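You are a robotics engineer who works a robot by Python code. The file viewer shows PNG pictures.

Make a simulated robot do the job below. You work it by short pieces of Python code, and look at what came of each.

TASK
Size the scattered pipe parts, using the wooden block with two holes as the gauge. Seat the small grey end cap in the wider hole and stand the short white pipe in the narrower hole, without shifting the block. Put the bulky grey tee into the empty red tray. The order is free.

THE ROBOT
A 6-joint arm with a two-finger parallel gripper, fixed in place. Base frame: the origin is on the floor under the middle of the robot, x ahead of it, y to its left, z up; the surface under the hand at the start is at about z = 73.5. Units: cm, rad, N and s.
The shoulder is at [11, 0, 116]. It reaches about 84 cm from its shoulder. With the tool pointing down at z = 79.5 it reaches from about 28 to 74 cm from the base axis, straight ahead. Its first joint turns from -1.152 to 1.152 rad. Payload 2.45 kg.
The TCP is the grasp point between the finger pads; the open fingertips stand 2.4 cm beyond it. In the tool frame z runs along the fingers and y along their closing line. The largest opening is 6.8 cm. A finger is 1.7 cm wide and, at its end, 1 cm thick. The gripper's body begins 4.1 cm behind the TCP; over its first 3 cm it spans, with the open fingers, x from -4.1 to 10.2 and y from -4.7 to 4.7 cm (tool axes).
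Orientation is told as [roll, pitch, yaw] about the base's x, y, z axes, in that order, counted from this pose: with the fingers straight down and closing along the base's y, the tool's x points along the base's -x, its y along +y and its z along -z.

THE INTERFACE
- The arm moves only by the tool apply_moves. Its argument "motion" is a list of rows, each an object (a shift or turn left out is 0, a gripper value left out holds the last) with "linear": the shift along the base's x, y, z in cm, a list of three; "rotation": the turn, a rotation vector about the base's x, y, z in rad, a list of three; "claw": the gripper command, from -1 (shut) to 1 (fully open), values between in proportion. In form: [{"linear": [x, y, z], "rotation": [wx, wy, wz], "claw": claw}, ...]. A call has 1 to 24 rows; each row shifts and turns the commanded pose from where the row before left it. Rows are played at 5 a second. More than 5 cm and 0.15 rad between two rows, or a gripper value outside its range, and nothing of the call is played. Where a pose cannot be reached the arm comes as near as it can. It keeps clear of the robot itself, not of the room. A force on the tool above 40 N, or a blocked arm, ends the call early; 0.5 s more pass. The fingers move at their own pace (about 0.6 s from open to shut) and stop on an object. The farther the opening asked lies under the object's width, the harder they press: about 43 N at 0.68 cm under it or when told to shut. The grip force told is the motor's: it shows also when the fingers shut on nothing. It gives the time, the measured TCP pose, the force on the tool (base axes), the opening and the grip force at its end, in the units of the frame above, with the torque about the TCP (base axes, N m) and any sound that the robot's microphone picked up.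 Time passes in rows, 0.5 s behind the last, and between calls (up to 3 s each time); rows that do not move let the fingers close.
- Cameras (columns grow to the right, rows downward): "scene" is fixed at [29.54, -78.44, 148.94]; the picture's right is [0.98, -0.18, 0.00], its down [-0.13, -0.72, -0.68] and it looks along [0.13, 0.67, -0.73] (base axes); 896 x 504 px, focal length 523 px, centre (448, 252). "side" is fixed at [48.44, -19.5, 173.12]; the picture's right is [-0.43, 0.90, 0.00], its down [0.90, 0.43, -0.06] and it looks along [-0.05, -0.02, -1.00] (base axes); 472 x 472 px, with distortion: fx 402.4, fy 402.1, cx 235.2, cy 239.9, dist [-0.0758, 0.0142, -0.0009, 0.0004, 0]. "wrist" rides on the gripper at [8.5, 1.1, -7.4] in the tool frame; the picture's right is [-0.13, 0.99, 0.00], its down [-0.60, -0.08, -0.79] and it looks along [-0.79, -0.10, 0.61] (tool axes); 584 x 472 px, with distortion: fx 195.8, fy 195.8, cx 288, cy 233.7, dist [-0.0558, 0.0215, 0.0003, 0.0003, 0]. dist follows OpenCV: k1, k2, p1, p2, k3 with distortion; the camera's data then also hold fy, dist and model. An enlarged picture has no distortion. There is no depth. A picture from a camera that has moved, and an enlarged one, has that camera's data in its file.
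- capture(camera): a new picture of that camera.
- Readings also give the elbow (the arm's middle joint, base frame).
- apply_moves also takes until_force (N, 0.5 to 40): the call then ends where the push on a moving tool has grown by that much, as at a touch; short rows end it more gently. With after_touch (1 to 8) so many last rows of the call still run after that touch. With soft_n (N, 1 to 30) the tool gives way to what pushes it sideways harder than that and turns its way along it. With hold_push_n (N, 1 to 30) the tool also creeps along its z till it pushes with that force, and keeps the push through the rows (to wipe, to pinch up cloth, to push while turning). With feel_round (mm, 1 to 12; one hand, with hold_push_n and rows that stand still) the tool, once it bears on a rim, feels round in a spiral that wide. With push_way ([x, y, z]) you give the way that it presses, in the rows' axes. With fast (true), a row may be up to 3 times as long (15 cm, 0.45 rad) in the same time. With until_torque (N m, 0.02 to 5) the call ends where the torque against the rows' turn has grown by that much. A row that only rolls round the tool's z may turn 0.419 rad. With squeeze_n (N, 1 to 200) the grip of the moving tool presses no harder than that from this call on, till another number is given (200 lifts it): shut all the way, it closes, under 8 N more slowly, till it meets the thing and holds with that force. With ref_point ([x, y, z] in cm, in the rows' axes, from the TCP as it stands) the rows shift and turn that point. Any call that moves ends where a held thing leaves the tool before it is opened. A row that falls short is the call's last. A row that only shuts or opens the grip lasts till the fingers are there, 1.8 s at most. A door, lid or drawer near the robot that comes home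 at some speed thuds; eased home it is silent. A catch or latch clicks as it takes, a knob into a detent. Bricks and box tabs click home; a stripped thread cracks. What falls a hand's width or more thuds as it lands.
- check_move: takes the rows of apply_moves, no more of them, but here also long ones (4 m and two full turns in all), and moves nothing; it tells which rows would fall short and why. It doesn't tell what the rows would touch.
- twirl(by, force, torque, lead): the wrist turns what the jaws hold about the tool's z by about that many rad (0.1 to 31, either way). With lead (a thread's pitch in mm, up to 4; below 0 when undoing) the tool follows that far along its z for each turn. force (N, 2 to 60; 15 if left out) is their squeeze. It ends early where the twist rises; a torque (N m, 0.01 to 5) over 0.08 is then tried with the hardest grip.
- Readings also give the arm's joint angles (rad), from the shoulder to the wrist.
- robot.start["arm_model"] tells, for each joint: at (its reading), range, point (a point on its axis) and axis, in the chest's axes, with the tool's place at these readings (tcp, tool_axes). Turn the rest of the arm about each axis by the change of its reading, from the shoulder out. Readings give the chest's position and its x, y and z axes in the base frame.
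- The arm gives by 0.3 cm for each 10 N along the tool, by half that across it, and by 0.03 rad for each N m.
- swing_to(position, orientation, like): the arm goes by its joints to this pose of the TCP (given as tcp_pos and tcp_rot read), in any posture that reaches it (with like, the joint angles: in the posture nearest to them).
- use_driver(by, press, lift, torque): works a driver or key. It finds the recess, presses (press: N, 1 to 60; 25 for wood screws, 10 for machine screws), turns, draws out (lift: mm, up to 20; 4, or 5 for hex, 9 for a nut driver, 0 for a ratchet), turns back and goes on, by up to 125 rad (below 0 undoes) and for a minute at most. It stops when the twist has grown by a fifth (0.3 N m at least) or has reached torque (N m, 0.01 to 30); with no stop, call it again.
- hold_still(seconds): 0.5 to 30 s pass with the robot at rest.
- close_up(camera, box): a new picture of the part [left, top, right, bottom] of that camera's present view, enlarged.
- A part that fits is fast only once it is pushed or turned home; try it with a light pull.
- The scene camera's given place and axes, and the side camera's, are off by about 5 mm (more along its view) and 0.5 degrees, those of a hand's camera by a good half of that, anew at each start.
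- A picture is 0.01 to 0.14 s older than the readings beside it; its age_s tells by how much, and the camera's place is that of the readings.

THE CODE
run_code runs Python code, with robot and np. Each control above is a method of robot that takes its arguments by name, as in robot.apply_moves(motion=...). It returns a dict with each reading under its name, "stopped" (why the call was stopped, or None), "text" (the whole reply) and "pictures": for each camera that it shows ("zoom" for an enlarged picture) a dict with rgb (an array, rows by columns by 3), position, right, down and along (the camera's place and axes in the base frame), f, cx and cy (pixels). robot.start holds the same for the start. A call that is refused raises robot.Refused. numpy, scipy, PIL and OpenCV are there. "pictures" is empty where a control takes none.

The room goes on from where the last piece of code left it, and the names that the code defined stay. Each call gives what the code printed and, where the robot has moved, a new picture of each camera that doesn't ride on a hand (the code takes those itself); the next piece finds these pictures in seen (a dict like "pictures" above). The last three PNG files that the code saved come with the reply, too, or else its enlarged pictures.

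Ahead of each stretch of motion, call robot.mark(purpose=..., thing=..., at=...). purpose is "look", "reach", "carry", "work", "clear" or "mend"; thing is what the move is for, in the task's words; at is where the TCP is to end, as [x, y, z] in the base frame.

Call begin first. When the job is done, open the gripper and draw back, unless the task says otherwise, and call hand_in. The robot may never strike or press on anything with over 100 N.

Request:
begin()

```text
The code runs in /workdir/runs/start0.
t: 0.0
tcp_pos: [39.82, -24.48, 106.55]
tcp_rot: [0.001, 0.0, 0.0]
force: [0.5, 0.9, -0.4]
ft_torque: [-0.04, -0.05, 0.05]
gripper_width: 6.79
gripper_force: 0.0
joint angles: [0.702, 0.264, 0.0, 2.07, 0.0, 0.808, -0.702]
elbow: [19.44, -7.41, 146.04]
chest position: [11.0, 0.06, 116.13]
chest axes: [[1.0, 0.0, 0.0], [0.0, 1.0, 0.0], [0.0, 0.0, 1.0]]
at 0 s; pictures: scene, side
```

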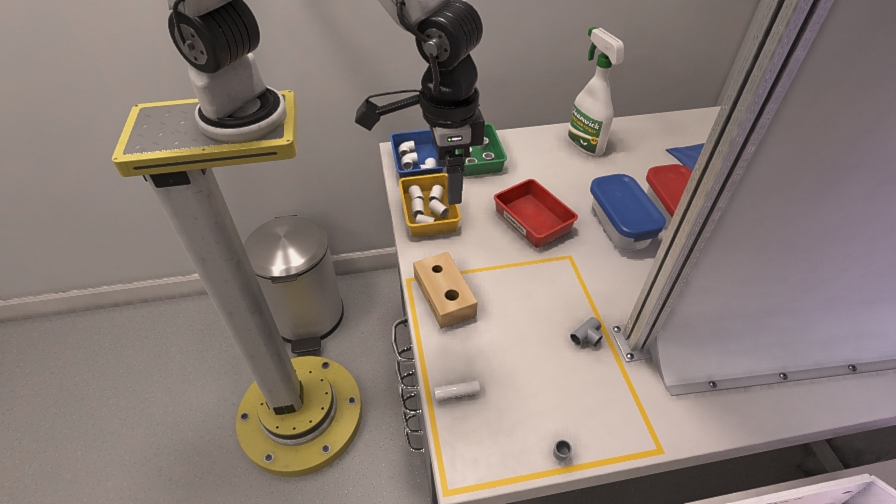

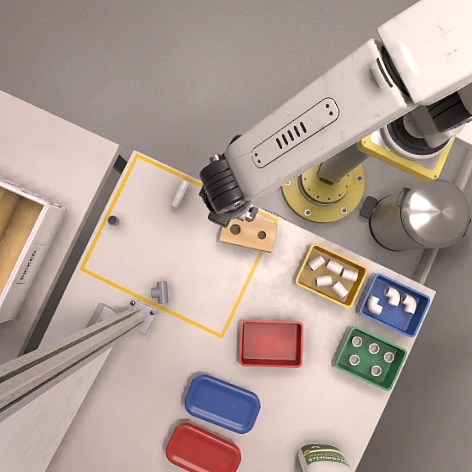

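```python
from PIL import Image
import cv2
print(robot.start.keys())
print(robot.start['arm_model'])
def save(p,name):
    Image.fromarray(p['rgb'] if isinstance(p,dict) else p).save(name)
w=robot.capture(camera='wrist')
print(w['text'])
w0=w['pictures']['wrist']
print({k:v for k,v in w0.items() if k!='rgb'})
save(w0,'w0.png')
z1=robot.close_up(camera='scene',box=[390,230,690,500])['pictures']['zoom']
print({k:v for k,v in z1.items() if k!='rgb'}, z1['rgb'].shape)
save(z1,'z1.png')
z2=robot.close_up(camera='side',box=[80,140,320,380])['pictures']['zoom']
save(z2,'z2.png')
```

```text
dict_keys(['stopped', 'text', 't', 'tcp_pos', 'tcp_rot', 'force', 'ft_torque', 'gripper_width', 'gripper_force', 'joint angles', 'elbow', 'chest position', 'chest axes', 'pictures', 'arm_model'])
{'at': [0.70162, 0.26302, 0.0, 2.06961, -0.00017, 0.80791, -0.70145], 'range': [[-1.11701, 1.11701], [-0.31416, 2.70526], [0.0, 0.0], [0.03491, 2.56563], [-2.86234, 2.86234], [-2.00713, 2.00713], [-3.00197, 3.00197]], 'point': [[0.0, 0.0, -11.8], [0.0, 0.0, 0.0], [1.89, -1.59, 9.18], [8.4, -7.1, 29.85], [15.98, -13.51, 24.34], [28.88, -24.41, 8.23], [28.89, -24.41, 1.63]], 'axis': [[0.0, 0.0, -1.0], [0.6455, 0.7638, 0.0], [0.0, 0.0, 0.0], [0.6455, 0.7638, 0.0], [0.5526, -0.467, -0.6903], [0.6454, 0.7638, -0.0001], [0.0007, -0.0007, -1.0]], 'slides': [False, False, False, False, False, False, False], 'tcp': [28.89, -24.42, -9.47], 'tool_axes': [[-1.0, 0.0002, -0.0007], [0.0002, 1.0, -0.0007], [0.0007, -0.0007, -1.0]]}
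taken
{'position': array([ 31.48, -23.23, 113.98]), 'right': array([ 0.1289,  0.9917, -0.0017]), 'down': array([ 0.6038, -0.0772,  0.7934]), 'along': array([ 0.7866, -0.1032, -0.6087]), 'f': 195.8, 'cx': 288.0, 'cy': 233.7, 'fy': 195.8, 'dist': array([-0.0558,  0.0215,  0.0003,  0.0003,  0.    ]), 'model': 'radial', 'age_s': 0.039}
{'position': array([ 29.54, -78.44, 148.94]), 'right': array([ 0.9828, -0.1845,  0.    ]), 'down': array([-0.1345, -0.7165, -0.6844]), 'along': array([ 0.1263,  0.6727, -0.7291]), 'f': 977.1, 'cx': 276.3, 'cy': 41.1, 'age_s': 0.115} (504, 896, 3)
at 0 s; pictures: w0.png, z1.png, z2.png
```

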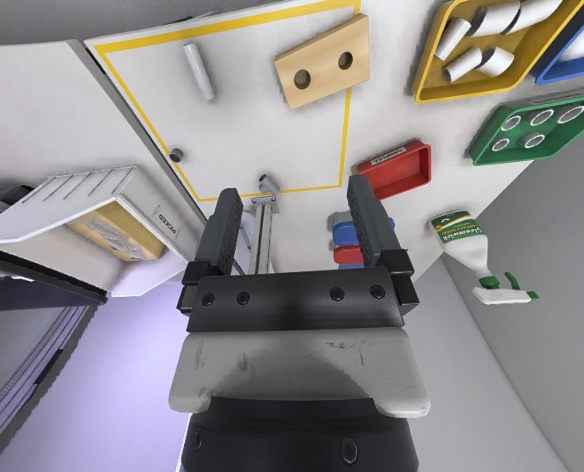

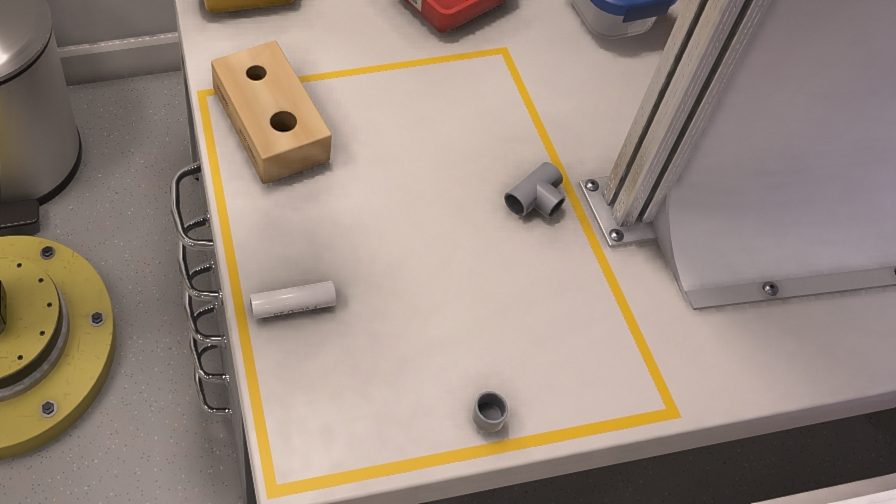

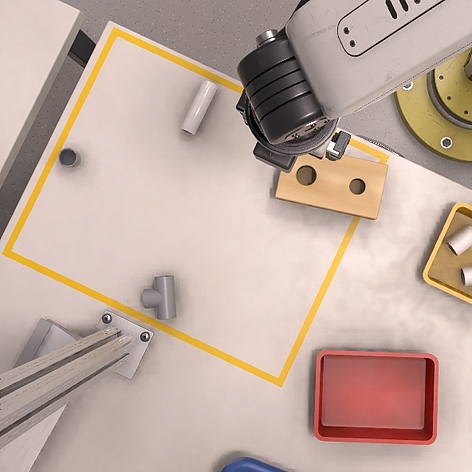

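```python
Z={}
def zoom(cam,cx,cy,hw,name,hh=None):
    if hh is None:
        hh = hw*{'scene':504/896,'side':1,'wrist':472/584}[cam]
    p=robot.close_up(camera=cam,box=[int(round(v)) for v in [cx-hw,cy-hh,cx+hw,cy+hh]])['pictures']['zoom']
    Z[name]=p
    print(name,p['rgb'].shape,{k:v for k,v in p.items() if k in('f','cx','cy','fy','dist')})
    return p
def up(p,name,s=2):
    im=cv2.resize(p['rgb'],None,fx=s,fy=s,interpolation=cv2.INTER_CUBIC); save(im,name)
save(zoom('scene',446,289,75,'sc_block'),'a.png')
up(zoom('side',248,233,39,'sd_block'),'b.png')
up(zoom('wrist',323,62,62,'w_block'),'c.png')
```

```text
sc_block (504, 896, 3) {'f': 3126.6, 'cx': 459.9, 'cy': 31.0}
sd_block (472, 472, 3) {'f': 2429.8, 'cx': 158.3, 'cy': 277.5}
w_block (475, 584, 3) {'f': 877.1, 'cx': 129.7, 'cy': 1031.4}
at 0 s; pictures: a.png, b.png, c.png
```

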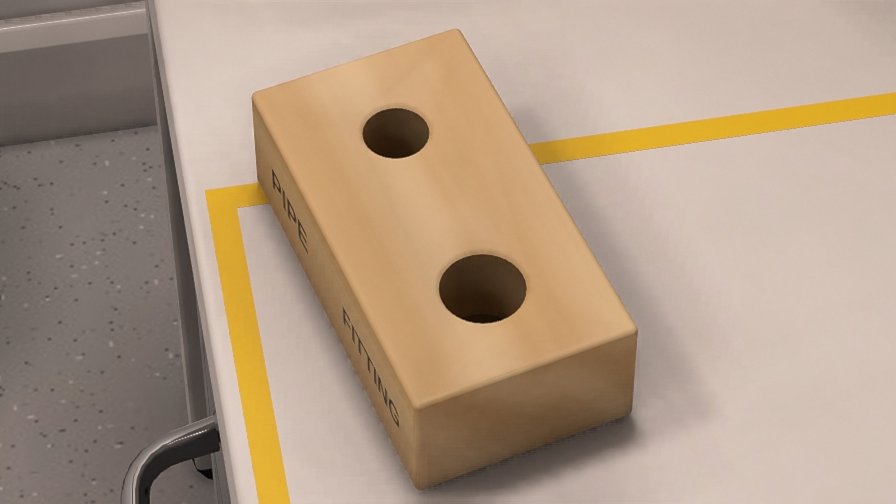

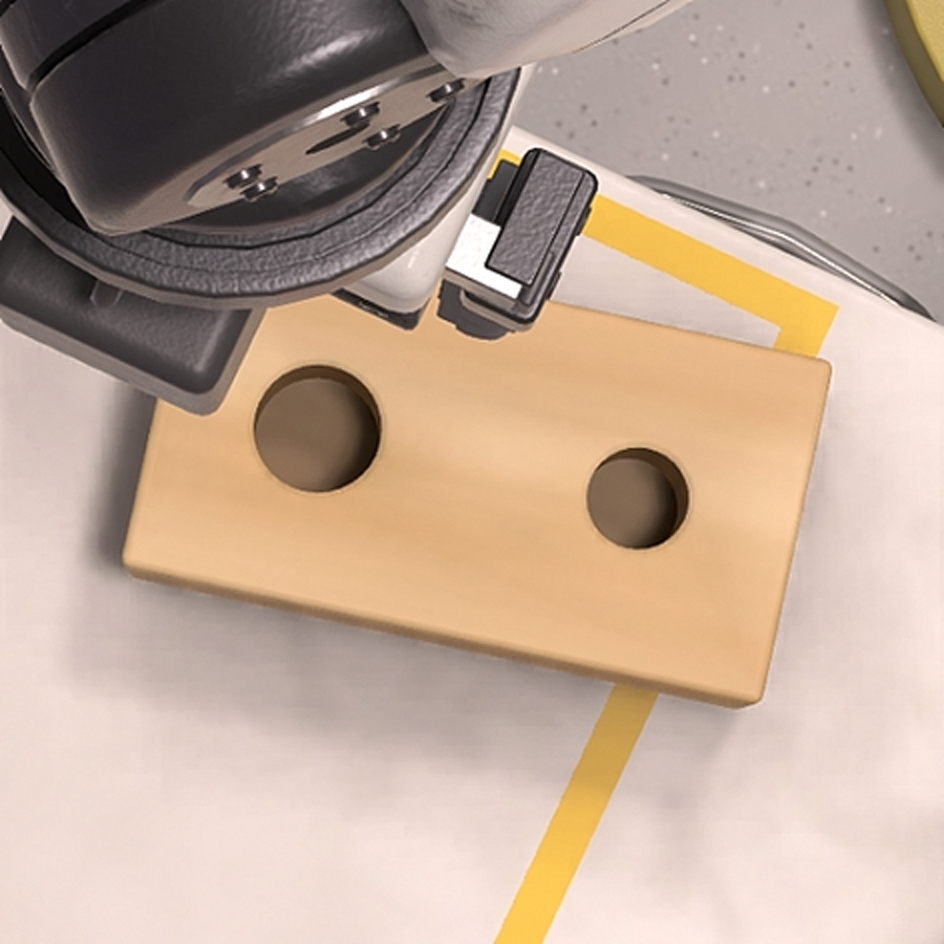

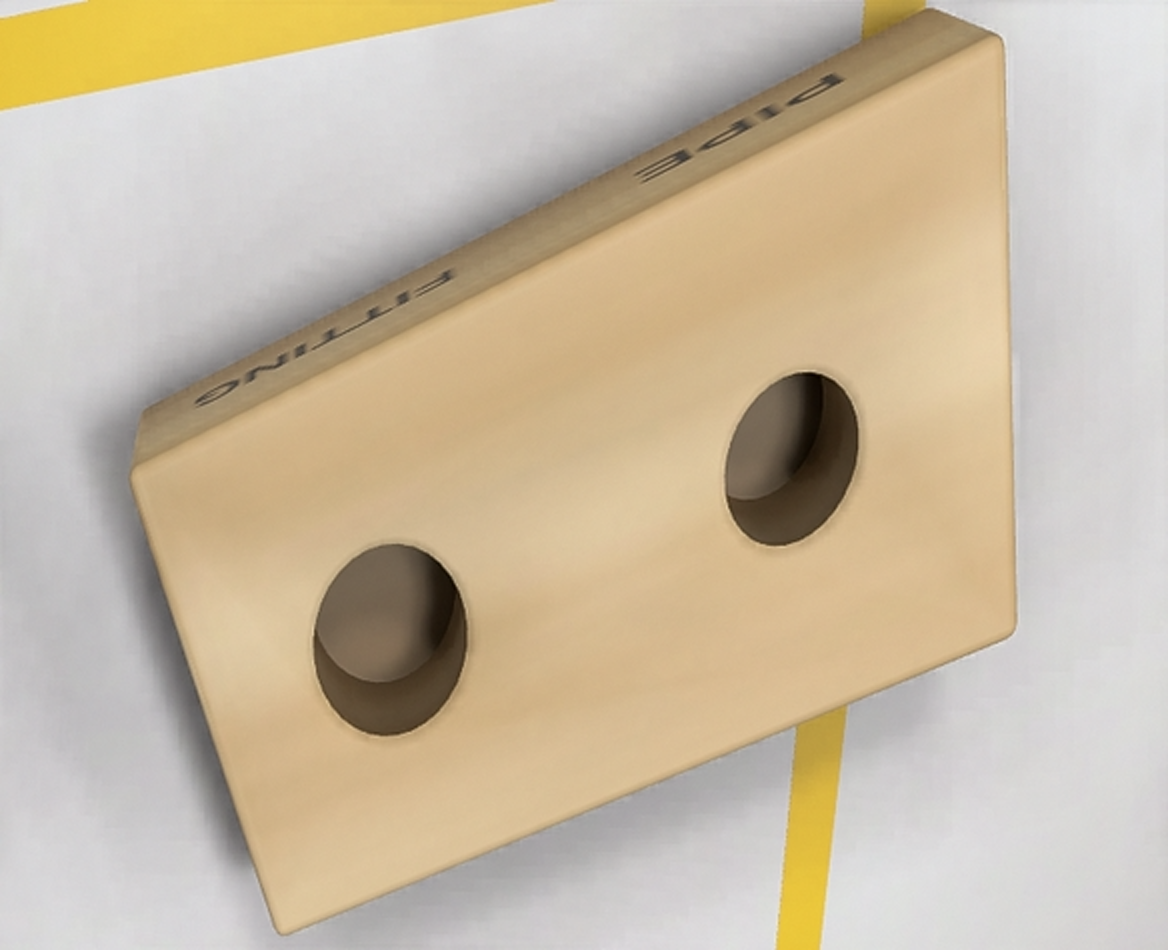

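```python
save(zoom('scene',562,450,75,'sc_cap'),'a.png')
up(zoom('side',113,221,39,'sd_cap'),'b.png')
up(zoom('wrist',177,156,48,'w_cap'),'c.png')
```

```text
sc_cap (504, 896, 3) {'f': 3126.6, 'cx': -233.0, 'cy': -930.7}
sd_cap (472, 472, 3) {'f': 2375.1, 'cx': 964.6, 'cy': 348.6}
w_cap (475, 584, 3) {'f': 1126.6, 'cx': 949.5, 'cy': 698.2}
at 0 s; pictures: a.png, b.png, c.png
```

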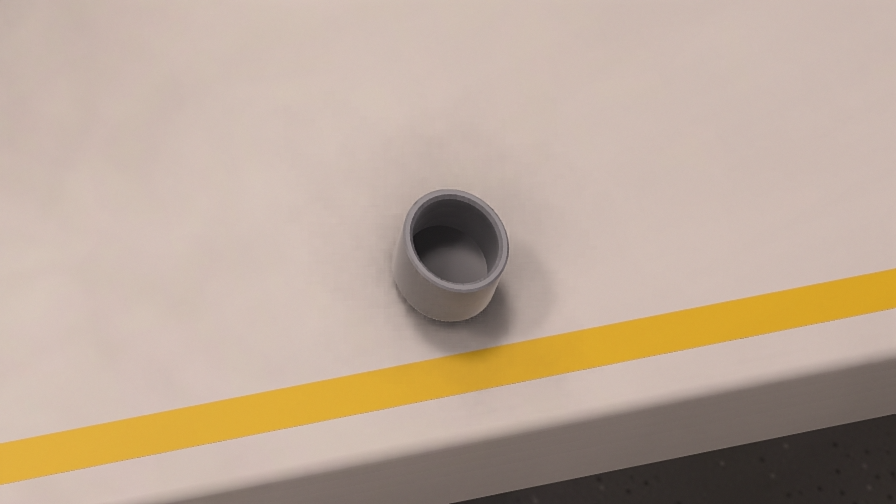

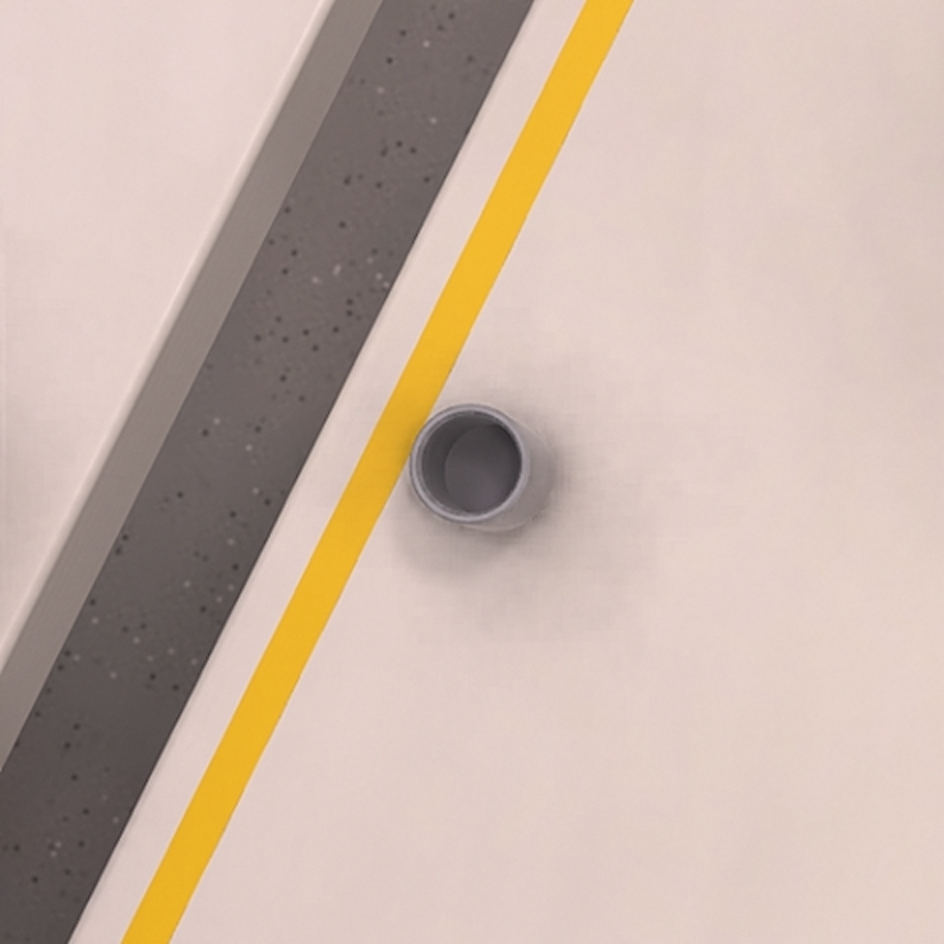

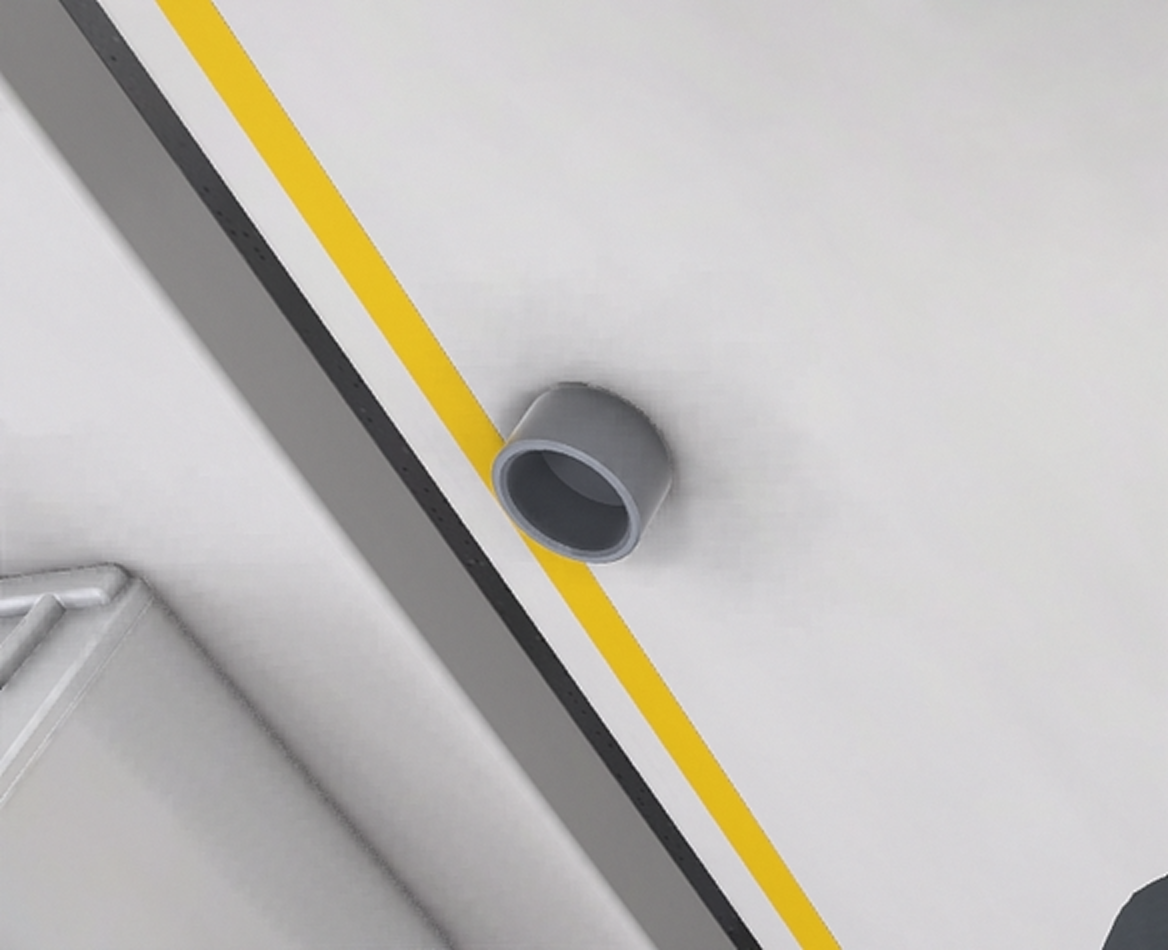

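```python
save(zoom('scene',457,391,75,'sc_pipe'),'a.png')
up(zoom('side',180,195,39,'sd_pipe'),'b.png')
up(zoom('wrist',199,72,48,'w_pipe'),'c.png')
```

```text
sc_pipe (504, 896, 3) {'f': 3126.6, 'cx': 394.2, 'cy': -578.3}
sd_pipe (472, 472, 3) {'f': 2413.9, 'cx': 568.9, 'cy': 507.1}
w_pipe (475, 584, 3) {'f': 1118.9, 'cx': 818.6, 'cy': 1191.5}
at 0 s; pictures: a.png, b.png, c.png
```

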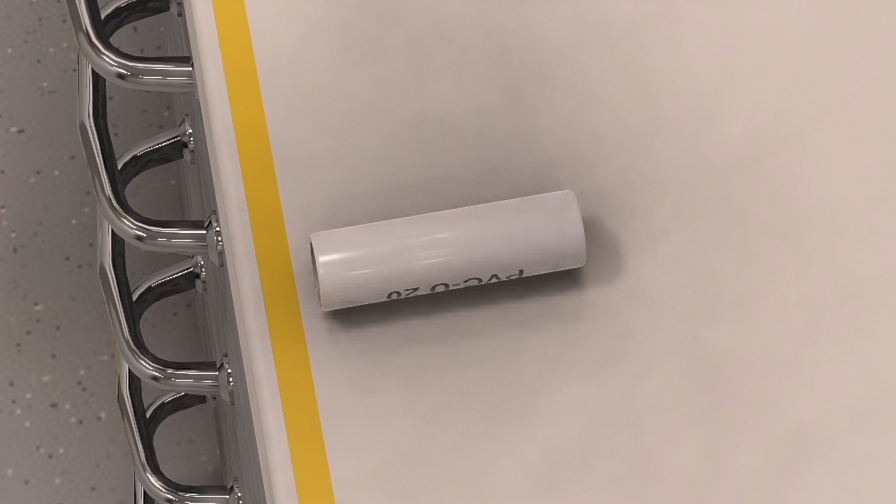

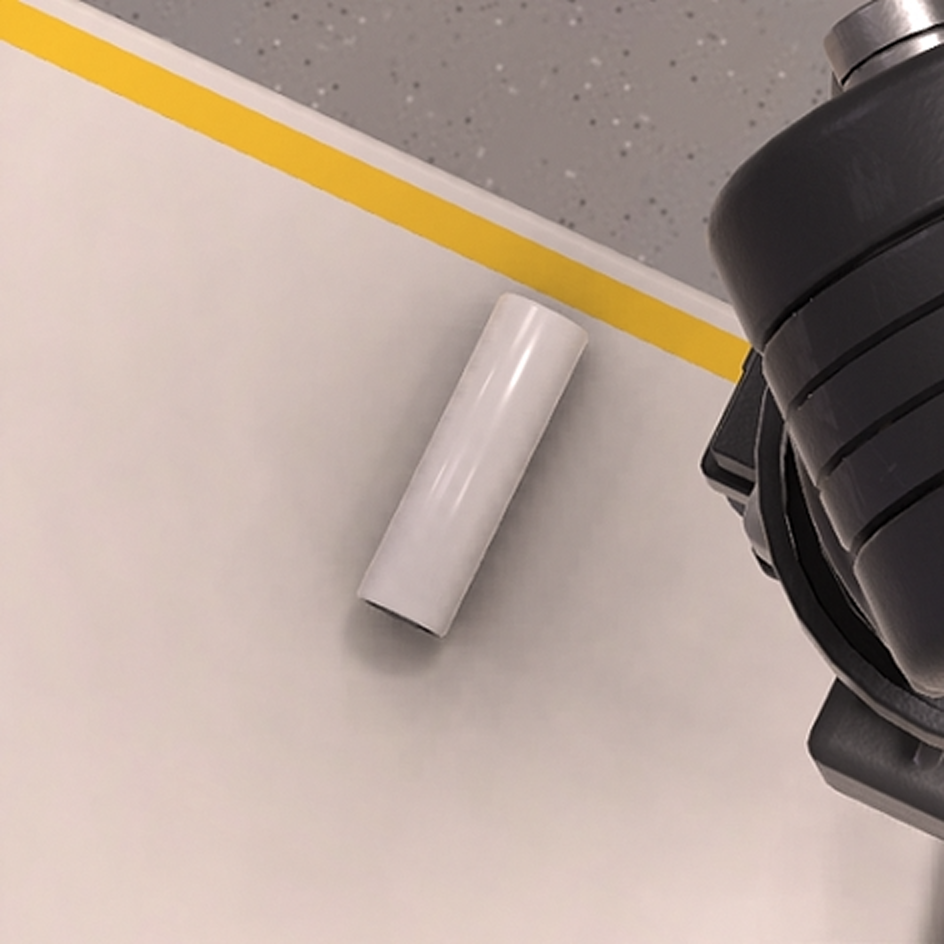

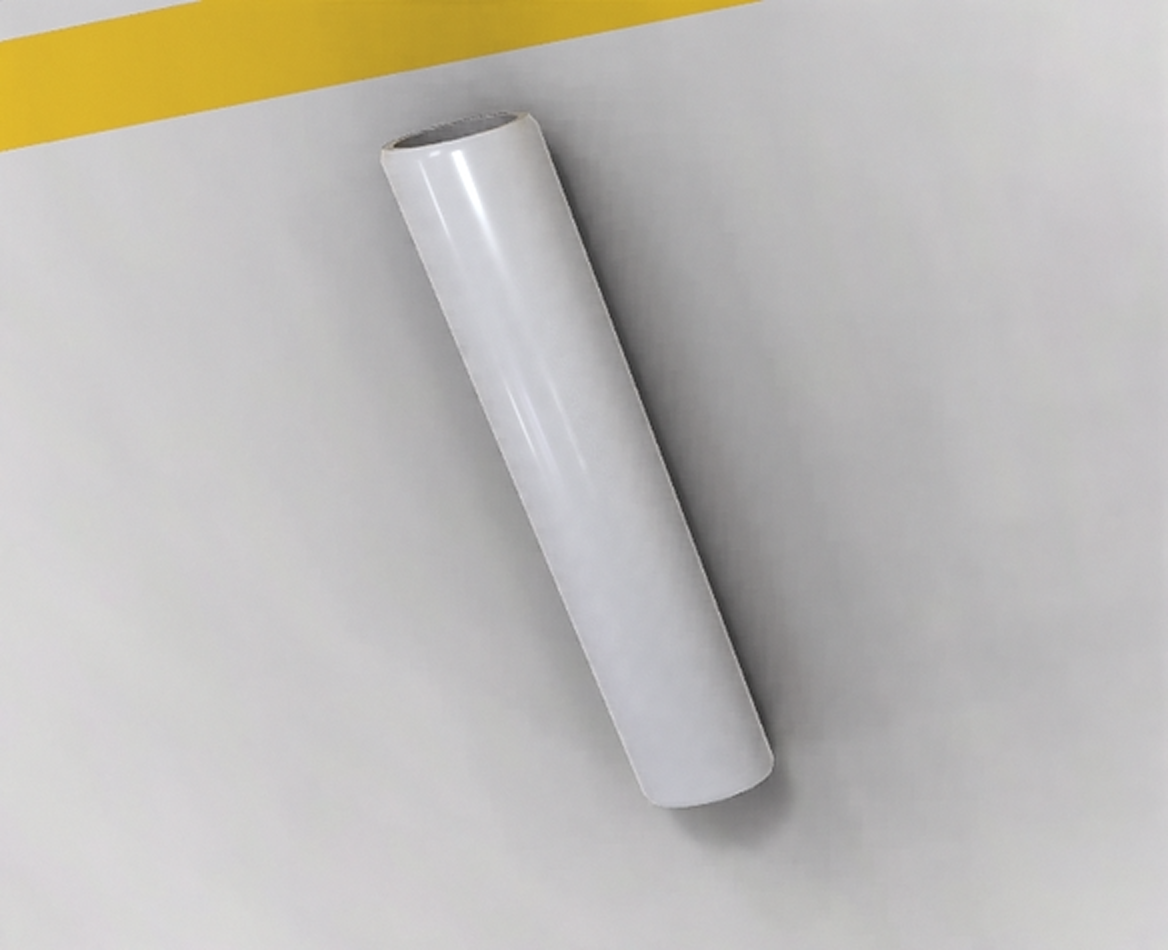

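```python
save(zoom('scene',587,333,75,'sc_tee'),'a.png')
up(zoom('side',155,298,39,'sd_tee'),'b.png')
up(zoom('wrist',268,185,48,'w_tee'),'c.png')
```

```text
sc_tee (504, 896, 3) {'f': 3126.6, 'cx': -382.3, 'cy': -231.8}
sd_tee (472, 472, 3) {'f': 2393.0, 'cx': 717.3, 'cy': -113.6}
w_tee (475, 584, 3) {'f': 1169.4, 'cx': 413.8, 'cy': 532.7}
at 0 s; pictures: a.png, b.png, c.png
```

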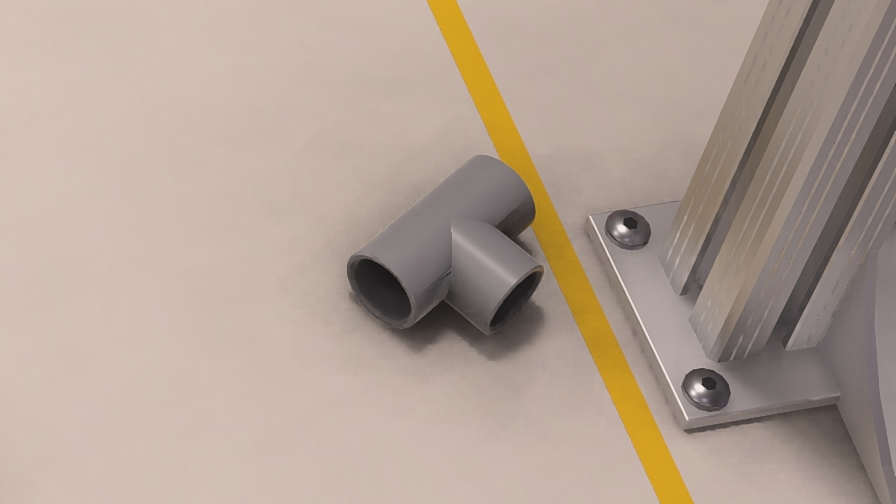

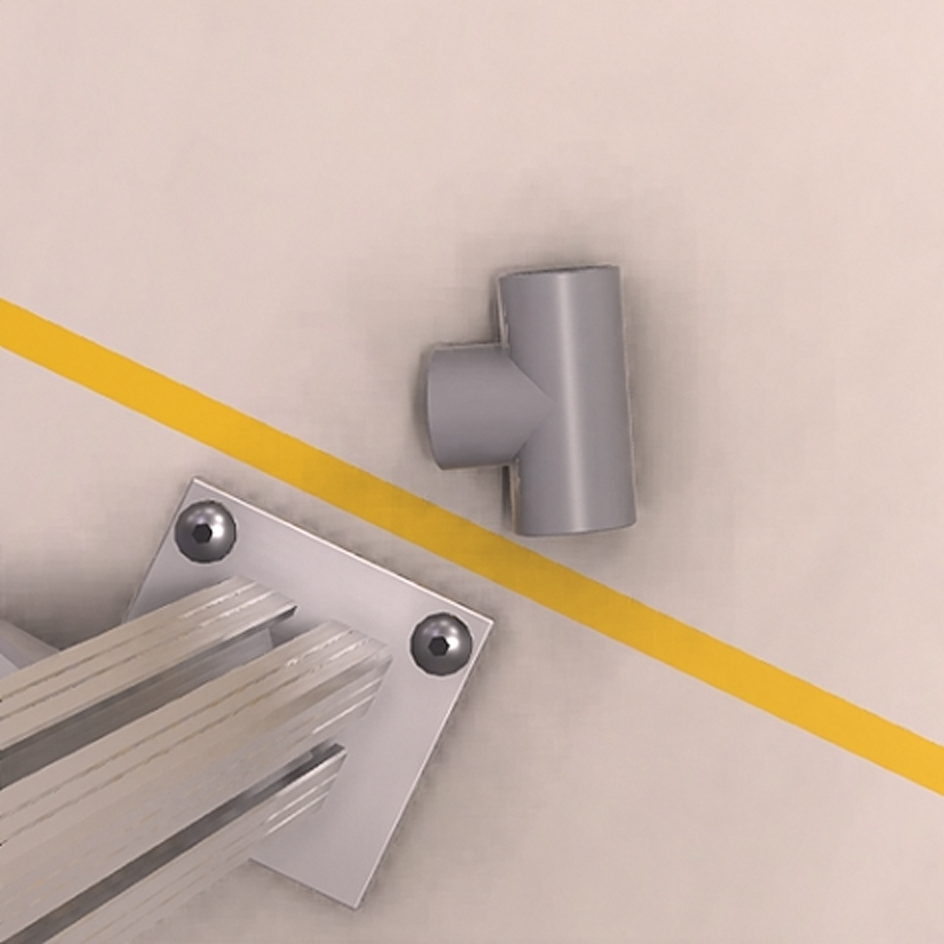

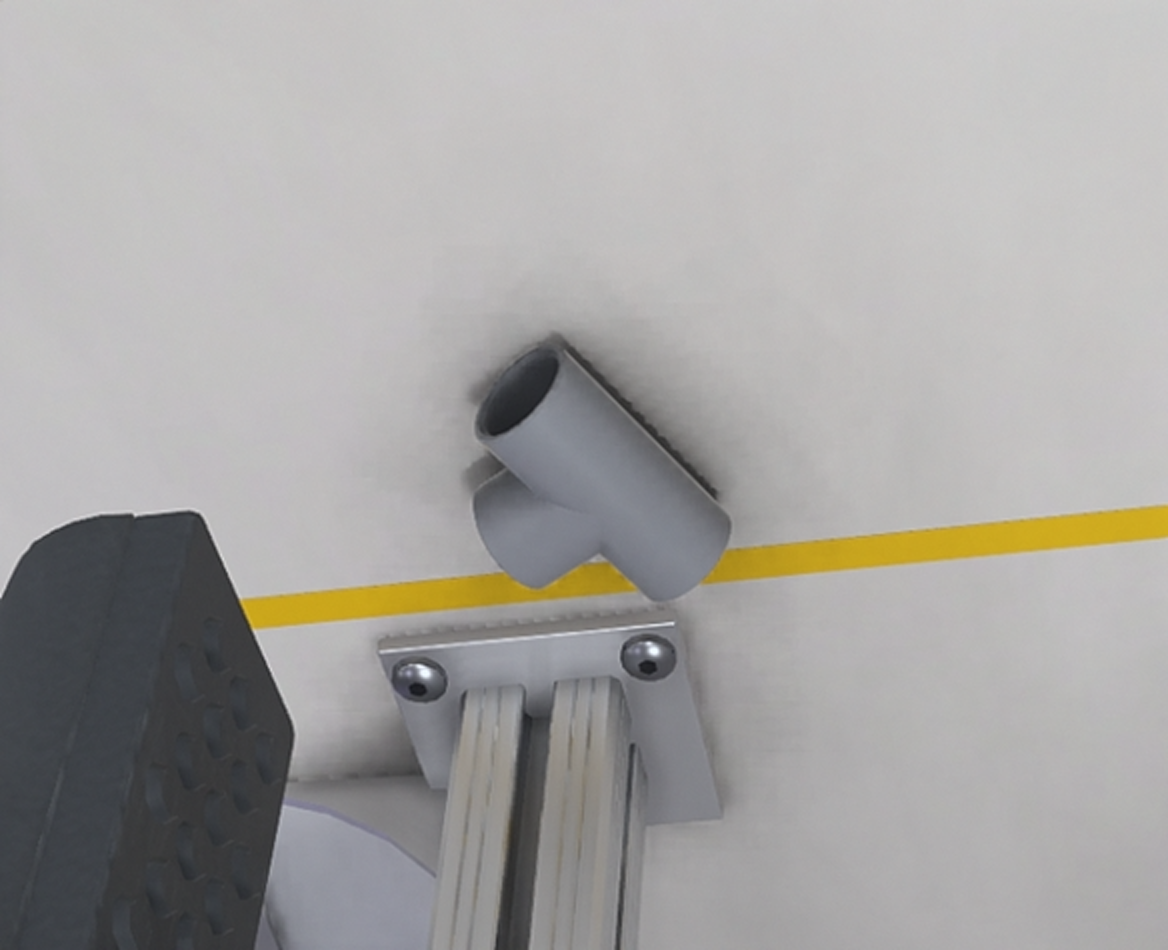

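```python
from scipy.spatial.transform import Rotation as Rot
from scipy.optimize import least_squares
np.set_printoptions(precision=3,suppress=True,linewidth=150)
def camR(p): 
    M=np.array([p['right'],p['down'],p['along']]).T
    u,s,vt=np.linalg.svd(M); return u@vt
def ray(p,u,v):
    if 'dist' in p and p['dist'] is not None:
        K=np.array([[p['f'],0,p['cx']],[0,p.get('fy',p['f']),p['cy']],[0,0,1]])
        x,y=cv2.undistortPoints(np.array([[[u,v]]],float),K,np.array(p['dist']))[0,0]
    else: x,y=(u-p['cx'])/p['f'],(v-p['cy'])/p['f']
    d=camR(p)@np.array([x,y,1.]); return np.array(p['position'],float),d/np.linalg.norm(d)
def onz(p,u,v,z):
    o,d=ray(p,u,v); return o+d*(z-o[2])/d[2]
def proj(p,X):
    X=np.atleast_2d(X); c=(X-p['position'])@camR(p)
    if 'dist' in p and p['dist'] is not None:
        K=np.array([[p['f'],0,p['cx']],[0,p.get('fy',p['f']),p['cy']],[0,0,1]])
        return cv2.projectPoints(c,np.zeros(3),np.zeros(3),K,np.array(p['dist']))[0][:,0]
    return np.c_[p['cx']+p['f']*c[:,0]/c[:,2],p['cy']+p['f']*c[:,1]/c[:,2]]
def tri(obs):
    A=np.zeros((3,3));b=np.zeros(3);L=[]
    for p,u,v in obs:
        o,d=ray(Z[p] if isinstance(p,str) else p,u,v);M=np.eye(3)-np.outer(d,d);A+=M;b+=M@o;L.append((o,M))
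    X=np.linalg.solve(A,b);return X,np.array([np.linalg.norm(M@(X-o)) for o,M in L])
OBS={
'wide':[('sc_block',483,288.5),('sd_block',317/2,428/2),('w_block',390/2,640/2)],
'narrow':[('sc_block',396,133),('sd_block',637/2,498/2),('w_block',791/2,459/2)],
'cap':[('sc_cap',456,241),('sd_cap',470/2,464/2),('w_cap',566/2,501/2)],
'scr1':[('sc_tee',630,223),('sd_tee',439/2,646/2),('w_tee',648/2,666/2)],
'scr2':[('sc_tee',709,383),('sd_tee',203/2,533/2),('w_tee',418/2,689/2)],
'pipeA':[('sc_pipe',316,272),('sd_pipe',546/2,312/2),('w_pipe',459/2,133/2)],
'pipeB':[('sc_pipe',579,228),('sd_pipe',401/2,616/2),('w_pipe',709/2,780/2)],
'teeA':[('sc_tee',382,290),('sd_tee',559/2,270/2),('w_tee',521/2,392/2)],
'teeB':[('sc_tee',501,191),('sd_tee',576/2,529/2),('w_tee',688/2,553/2)],
'teeC':[('sc_tee',516,299),('sd_tee',436/2,409/2),('w_tee',512/2,536/2)],
'bc1':[('sc_block',253,96),('sd_block',831/2,362/2),('w_block',1002/2,37/2)],
'bc2':[('sc_block',459,28),('sd_block',762/2,700/2),('w_block',1016/2,634/2)],
'bc3':[('sc_block',637,329),('sd_block',122/2,564/2),('w_block',280/2,936/2)],
'bc4':[('sc_block',416,407),('w_block',131/2,472/2)],
'bb4':[('sc_block',420,490),('w_block',145/2,410/2)],
}
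for k,o in OBS.items(): print(k,*tri(o))
```

```text
wide [ 40.785 -22.559  77.076] [0.123 0.506 0.407]
narrow [ 39.303 -16.229  77.275] [0.081 0.544 0.47 ]
cap [ 51.604 -51.26   74.848] [0.163 0.278 0.162]
scr1 [ 68.089 -32.455  73.773] [0.143 0.368 0.266]
scr2 [ 68.109 -37.902  73.753] [0.139 0.326 0.225]
pipeA [ 34.935 -39.038  73.877] [0.158 0.426 0.311]
pipeB [ 41.991 -39.046  73.823] [0.159 0.359 0.262]
teeA [ 60.064 -33.533  74.117] [0.144 0.373 0.277]
teeB [ 64.676 -30.901  74.083] [0.147 0.383 0.285]
teeC [ 63.676 -34.566  74.159] [0.165 0.383 0.273]
bc1 [ 35.225 -13.917  77.373] [0.057 0.535 0.505]
bc2 [ 41.942 -12.341  77.426] [0.023 0.484 0.464]
bc3 [ 44.904 -24.898  77.115] [0.157 0.486 0.353]
bc4 [ 37.987 -26.178  76.933] [0.1 0.1]
bb4 [ 38.011 -26.119  72.737] [0.163 0.163]
at 0 s; pictures: none, as the robot has not moved
```

```python
sc0=robot.start['pictures']['scene']; sd0=robot.start['pictures']['side']
for n,(u,v) in {'t1':(135,152),'t2':(81,269),'t3':(223,337),'t4':(279,220)}.items(): print(n,onz(sd0,u,v,73))
for n,(u,v) in {'t1':(445,494),'t2':(663,453),'t3':(571,256),'t4':(406,279)}.items(): print(n,onz(sc0,u,v,73))
for (u,v) in [(240,319),(304,322),(302,368),(238,365)]: print('tray',onz(sd0,u,v,77))
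save(zoom('scene',430,130,150,'sc_grip'),'a.png')
up(zoom('wrist',295,245,130,'w_fing'),'b.png')
save(zoom('scene',536,213,75,'sc_tray'),'c.png')
```

```text
t1 [ 33.793 -54.631  73.   ]
t2 [ 66.349 -53.876  73.   ]
t3 [ 66.192 -14.444  73.   ]
t4 [ 33.971 -14.215  73.   ]
t1 [ 33.786 -53.568  73.   ]
t2 [ 66.163 -53.809  73.   ]
t3 [ 66.381 -13.922  73.   ]
t4 [ 33.562 -13.811  73.   ]
tray [ 59.906 -12.821  77.   ]
tray [54.085  1.26  77.   ]
tray [64.165  5.458 77.   ]
tray [69.955 -8.602 77.   ]
sc_grip (504, 896, 3) {'f': 1563.3, 'cx': 501.8, 'cy': 616.4}
w_fing (475, 584, 3) {'f': 426.0, 'cx': 276.2, 'cy': 211.9}
sc_tray (504, 896, 3) {'f': 3126.6, 'cx': -77.7, 'cy': 485.0}
at 0 s; pictures: a.png, b.png, c.png
```

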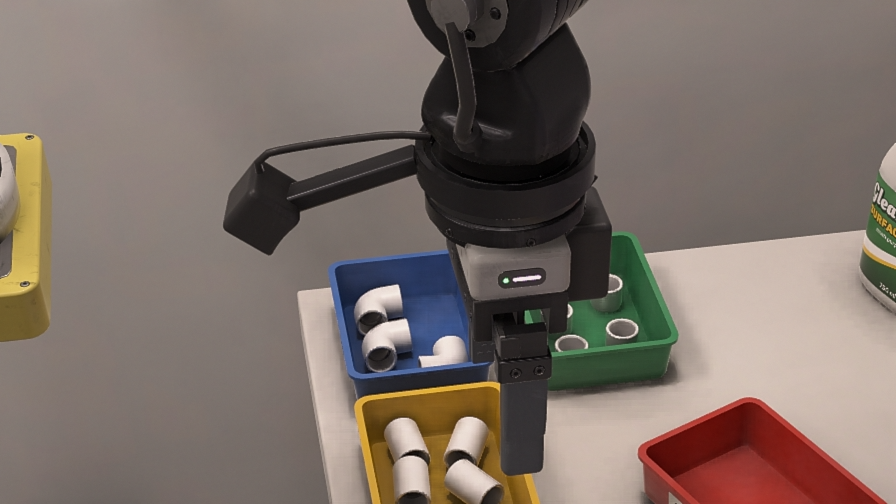

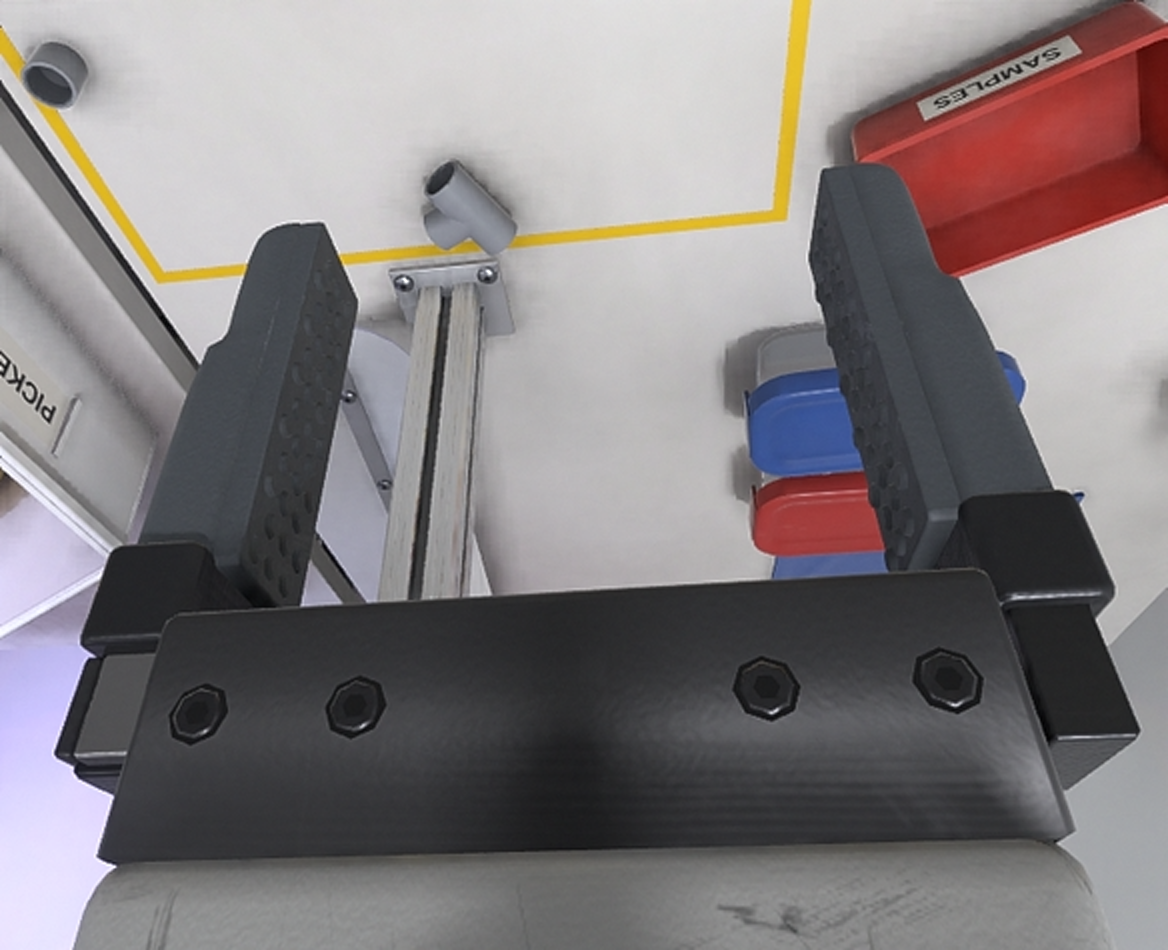

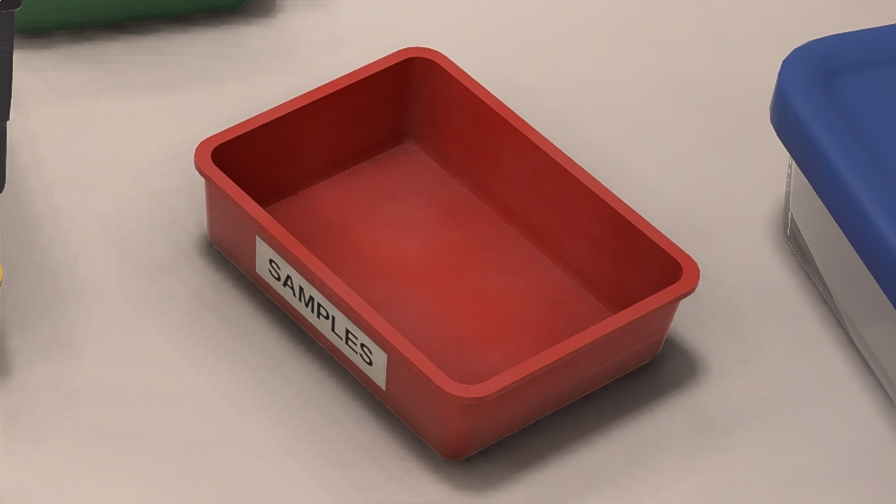

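```python
from scipy.ndimage import map_coordinates, gaussian_filter
CORR={'sc':np.zeros(6),'sd':np.zeros(6),'w':np.zeros(6)}
def kind(name): return name.split('_')[0].rstrip('0123456789')
def cc(name,corr=None,extra=None):
    p=Z[name]; c=(corr or CORR)[kind(name)]
    R=camR(p); q=dict(p); R2=R@Rot.from_rotvec(c[3:]).as_matrix()
    q['position']=np.array(p['position'])+R@c[:3]
    if extra is not None:
        q['position']=q['position']+extra[:3]; R2=Rot.from_rotvec(extra[3:]).as_matrix()@R2
    q['right'],q['down'],q['along']=R2.T; return q
def rays(p,uv):
    d=np.c_[(uv[:,0]-p['cx'])/p['f'],(uv[:,1]-p['cy'])/p['f'],np.ones(len(uv))]@camR(p).T
    return d
def planez(p,uv,z):
    d=rays(p,uv); t=(z-p['position'][2])/d[:,2]; return p['position']+d*t[:,None]
def snap(img,uv,nrm,k,sign,thr=3):
    s=np.arange(-k,k+.01,.25); out=[];st=[]
    H,W=img.shape
    for a,n in zip(uv,nrm):
        P=a+s[:,None]*n
        if P.min()<1 or P[:,0].max()>W-2 or P[:,1].max()>H-2: continue
        v=map_coordinates(img,[P[:,1],P[:,0]],order=3,prefilter=False); g=np.gradient(v,.25)
        g=np.abs(g) if sign==0 else g*sign
        i=np.argmax(g)
        if 0<i<len(s)-1 and g[i]>thr:
            dd=(g[i-1]-g[i+1])/(2*(g[i-1]-2*g[i]+g[i+1])+1e-9); out.append(a+(s[i]+dd*.25)*n); st.append(g[i])
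    return np.array(out)
def circ(c,r,n=72,a0=0,a1=2*np.pi):
    a=np.linspace(a0,a1,n,endpoint=False); return np.array(c)+r*np.c_[np.cos(a),np.sin(a),0*a]
def gray(p,s=.6): return gaussian_filter(p['rgb'].astype(float).mean(2),s)
def fitcirc(p,c,r,sign=1,ks=(8,3),thr=3,img=None):
    g=gray(p) if img is None else img; c=np.array(c,float)
    for k in ks:
        uv=proj(p,circ(c,r)); t=np.roll(uv,-1,0)-np.roll(uv,1,0); n=np.c_[t[:,1],-t[:,0]]; n/=np.linalg.norm(n,axis=1)[:,None]
        if ((uv-uv.mean(0))*n).sum()<0:n=-n
        e=snap(g,uv,n,k,sign,thr); X=planez(p,e,c[2])
        s=least_squares(lambda q:np.hypot(X[:,0]-q[0],X[:,1]-q[1])-q[2],[c[0],c[1],r],loss='cauchy',f_scale=.015)
        c[:2]=s.x[:2]; r=s.x[2]
    ok=np.abs(s.fun)<.03
    return c,r,e[ok]
CE=[]
for key,z,r in [('wide',77.2,1.27),('narrow',77.2,1.02),('cap',75.2,1.0)]:
    for n,u,v in OBS[key]:
        c,rr,e=fitcirc(Z[n],onz(Z[n],u,v,z),r,ks=(6,3) if key!='cap' else (2.5,2))
        print(key,n,c,round(rr,3),len(e)); CE.append((key,n,e))
# tape views
def zbox(cam,box,name):
    p=robot.close_up(camera=cam,box=box)['pictures']['zoom']; Z[name]=p; return p
zbox('scene',[390,245,690,500],'sc_all'); zbox('side',[75,140,285,350],'sd_all'); zbox('wrist',[80,0,380,242],'w_all')
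def yellow(p): 
    a=p['rgb'].astype(float); return gaussian_filter((a[...,0]+a[...,1])/2-a[...,2],.6)
def tape_edges(name,T,zt,k=8,n=40):
    p=cc(name); Y=yellow(p); cx,cy,yaw,hx,hy,wd=T; R=np.array([[np.cos(yaw),-np.sin(yaw)],[np.sin(yaw),np.cos(yaw)]]); out=[]
    H,W=Y.shape
    for ax,sg in [(0,1),(0,-1),(1,1),(1,-1)]:
        L=np.zeros((n,2)); L[:,ax]=sg*(hx,hy)[ax]; L[:,1-ax]=np.linspace(-1,1,n)*((hy,hx)[ax]-1.5)
        f=lambda L:np.c_[L@R.T+[cx,cy],np.full(len(L),zt)]
        front=((f(L)-p['position'])@p['along'])>2
        D=np.zeros(2);D[ax]=wd/2; E=np.zeros(2);E[1-ax]=.1
        uv=proj(p,f(L)); t=proj(p,f(L+E))-uv; nn=np.c_[t[:,1],-t[:,0]]; nn/=np.linalg.norm(nn,axis=1)[:,None]
        a=proj(p,f(L+D)); b=proj(p,f(L-D)); nn*=np.sign(((a-b)*nn).sum(1))[:,None]
        A=[];B=[]
        for i in np.where(front)[0]:
            ea=snap(Y,a[i:i+1],nn[i:i+1],k,-1,12); eb=snap(Y,b[i:i+1],nn[i:i+1],k,1,12)
            if len(ea) and len(eb):
                w_=((planez(p,ea,zt)-planez(p,eb,zt))[0,:2]@R)[ax]
                o1=map_coordinates(Y,(ea+4*nn[i])[:,::-1].T,order=1)[0];o2=map_coordinates(Y,(eb-4*nn[i])[:,::-1].T,order=1)[0]
                if abs(w_-wd)<.15 and max(o1,o2)<35: A.append(ea[0]);B.append(eb[0])
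        if len(A)>2: out.append((name,ax,sg,np.array(A),np.array(B)))
    return out
T0=[50,-34,0,16,19.6,.8]
TE=[]
for n in ['sc_all','sd_all','w_all']:
    o=tape_edges(n,T0,72.9,k=10); TE+=o
    for _,ax,sg,A,B in o:
        XA=planez(Z[n],A,72.9);XB=planez(Z[n],B,72.9); print(n,ax,sg,len(A),((XA+XB)/2)[[0,-1],:2].ravel(),np.median((XA-XB)[:,ax]).round(3))
```

```text
wide sc_block [ 40.708 -22.494  77.2  ] 1.28 72
wide sd_block [ 41.103 -22.965  77.2  ] 1.269 72
wide w_block [ 40.511 -22.272  77.2  ] 1.286 72
narrow sc_block [ 39.246 -16.071  77.2  ] 1.018 72
narrow sd_block [ 39.649 -16.647  77.2  ] 1.011 72
narrow w_block [ 39.04 -15.86  77.2 ] 1.024 72
cap sc_cap [ 51.405 -51.228  75.2  ] 1.025 63
cap sd_cap [ 51.797 -51.315  75.2  ] 1.041 46
cap w_cap [ 51.236 -50.905  75.2  ] 1.023 69
sc_all 0 1 38 [ 66.032 -52.093  66.112 -15.861] 0.854
sc_all 0 -1 40 [ 33.874 -52.098  33.851 -15.906] 0.866
sc_all 1 1 28 [ 44.462 -13.999  64.593 -14.004] 0.842
sc_all 1 -1 39 [ 36.244 -53.464  64.54  -53.448] 0.877
sd_all 0 1 40 [ 66.274 -52.097  66.218 -15.902] 0.887
sd_all 0 -1 24 [ 34.33  -52.094  34.299 -15.9  ] 0.885
sd_all 1 1 29 [ 43.681 -14.893  64.504 -14.86 ] 0.889
sd_all 1 -1 40 [ 35.495 -53.85   64.497 -53.848] 0.887
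w_all 0 1 30 [ 65.853 -52.039  65.839 -15.921] 0.847
w_all 0 -1 37 [ 33.647 -51.871  33.617 -18.801] 0.905
w_all 1 1 28 [ 44.498 -14.042  64.579 -14.078] 0.879
w_all 1 -1 37 [ 35.501 -53.606  64.408 -53.413] 0.861
at 0 s; pictures: 020_zoom.png, 021_zoom.png, 022_zoom.png
```

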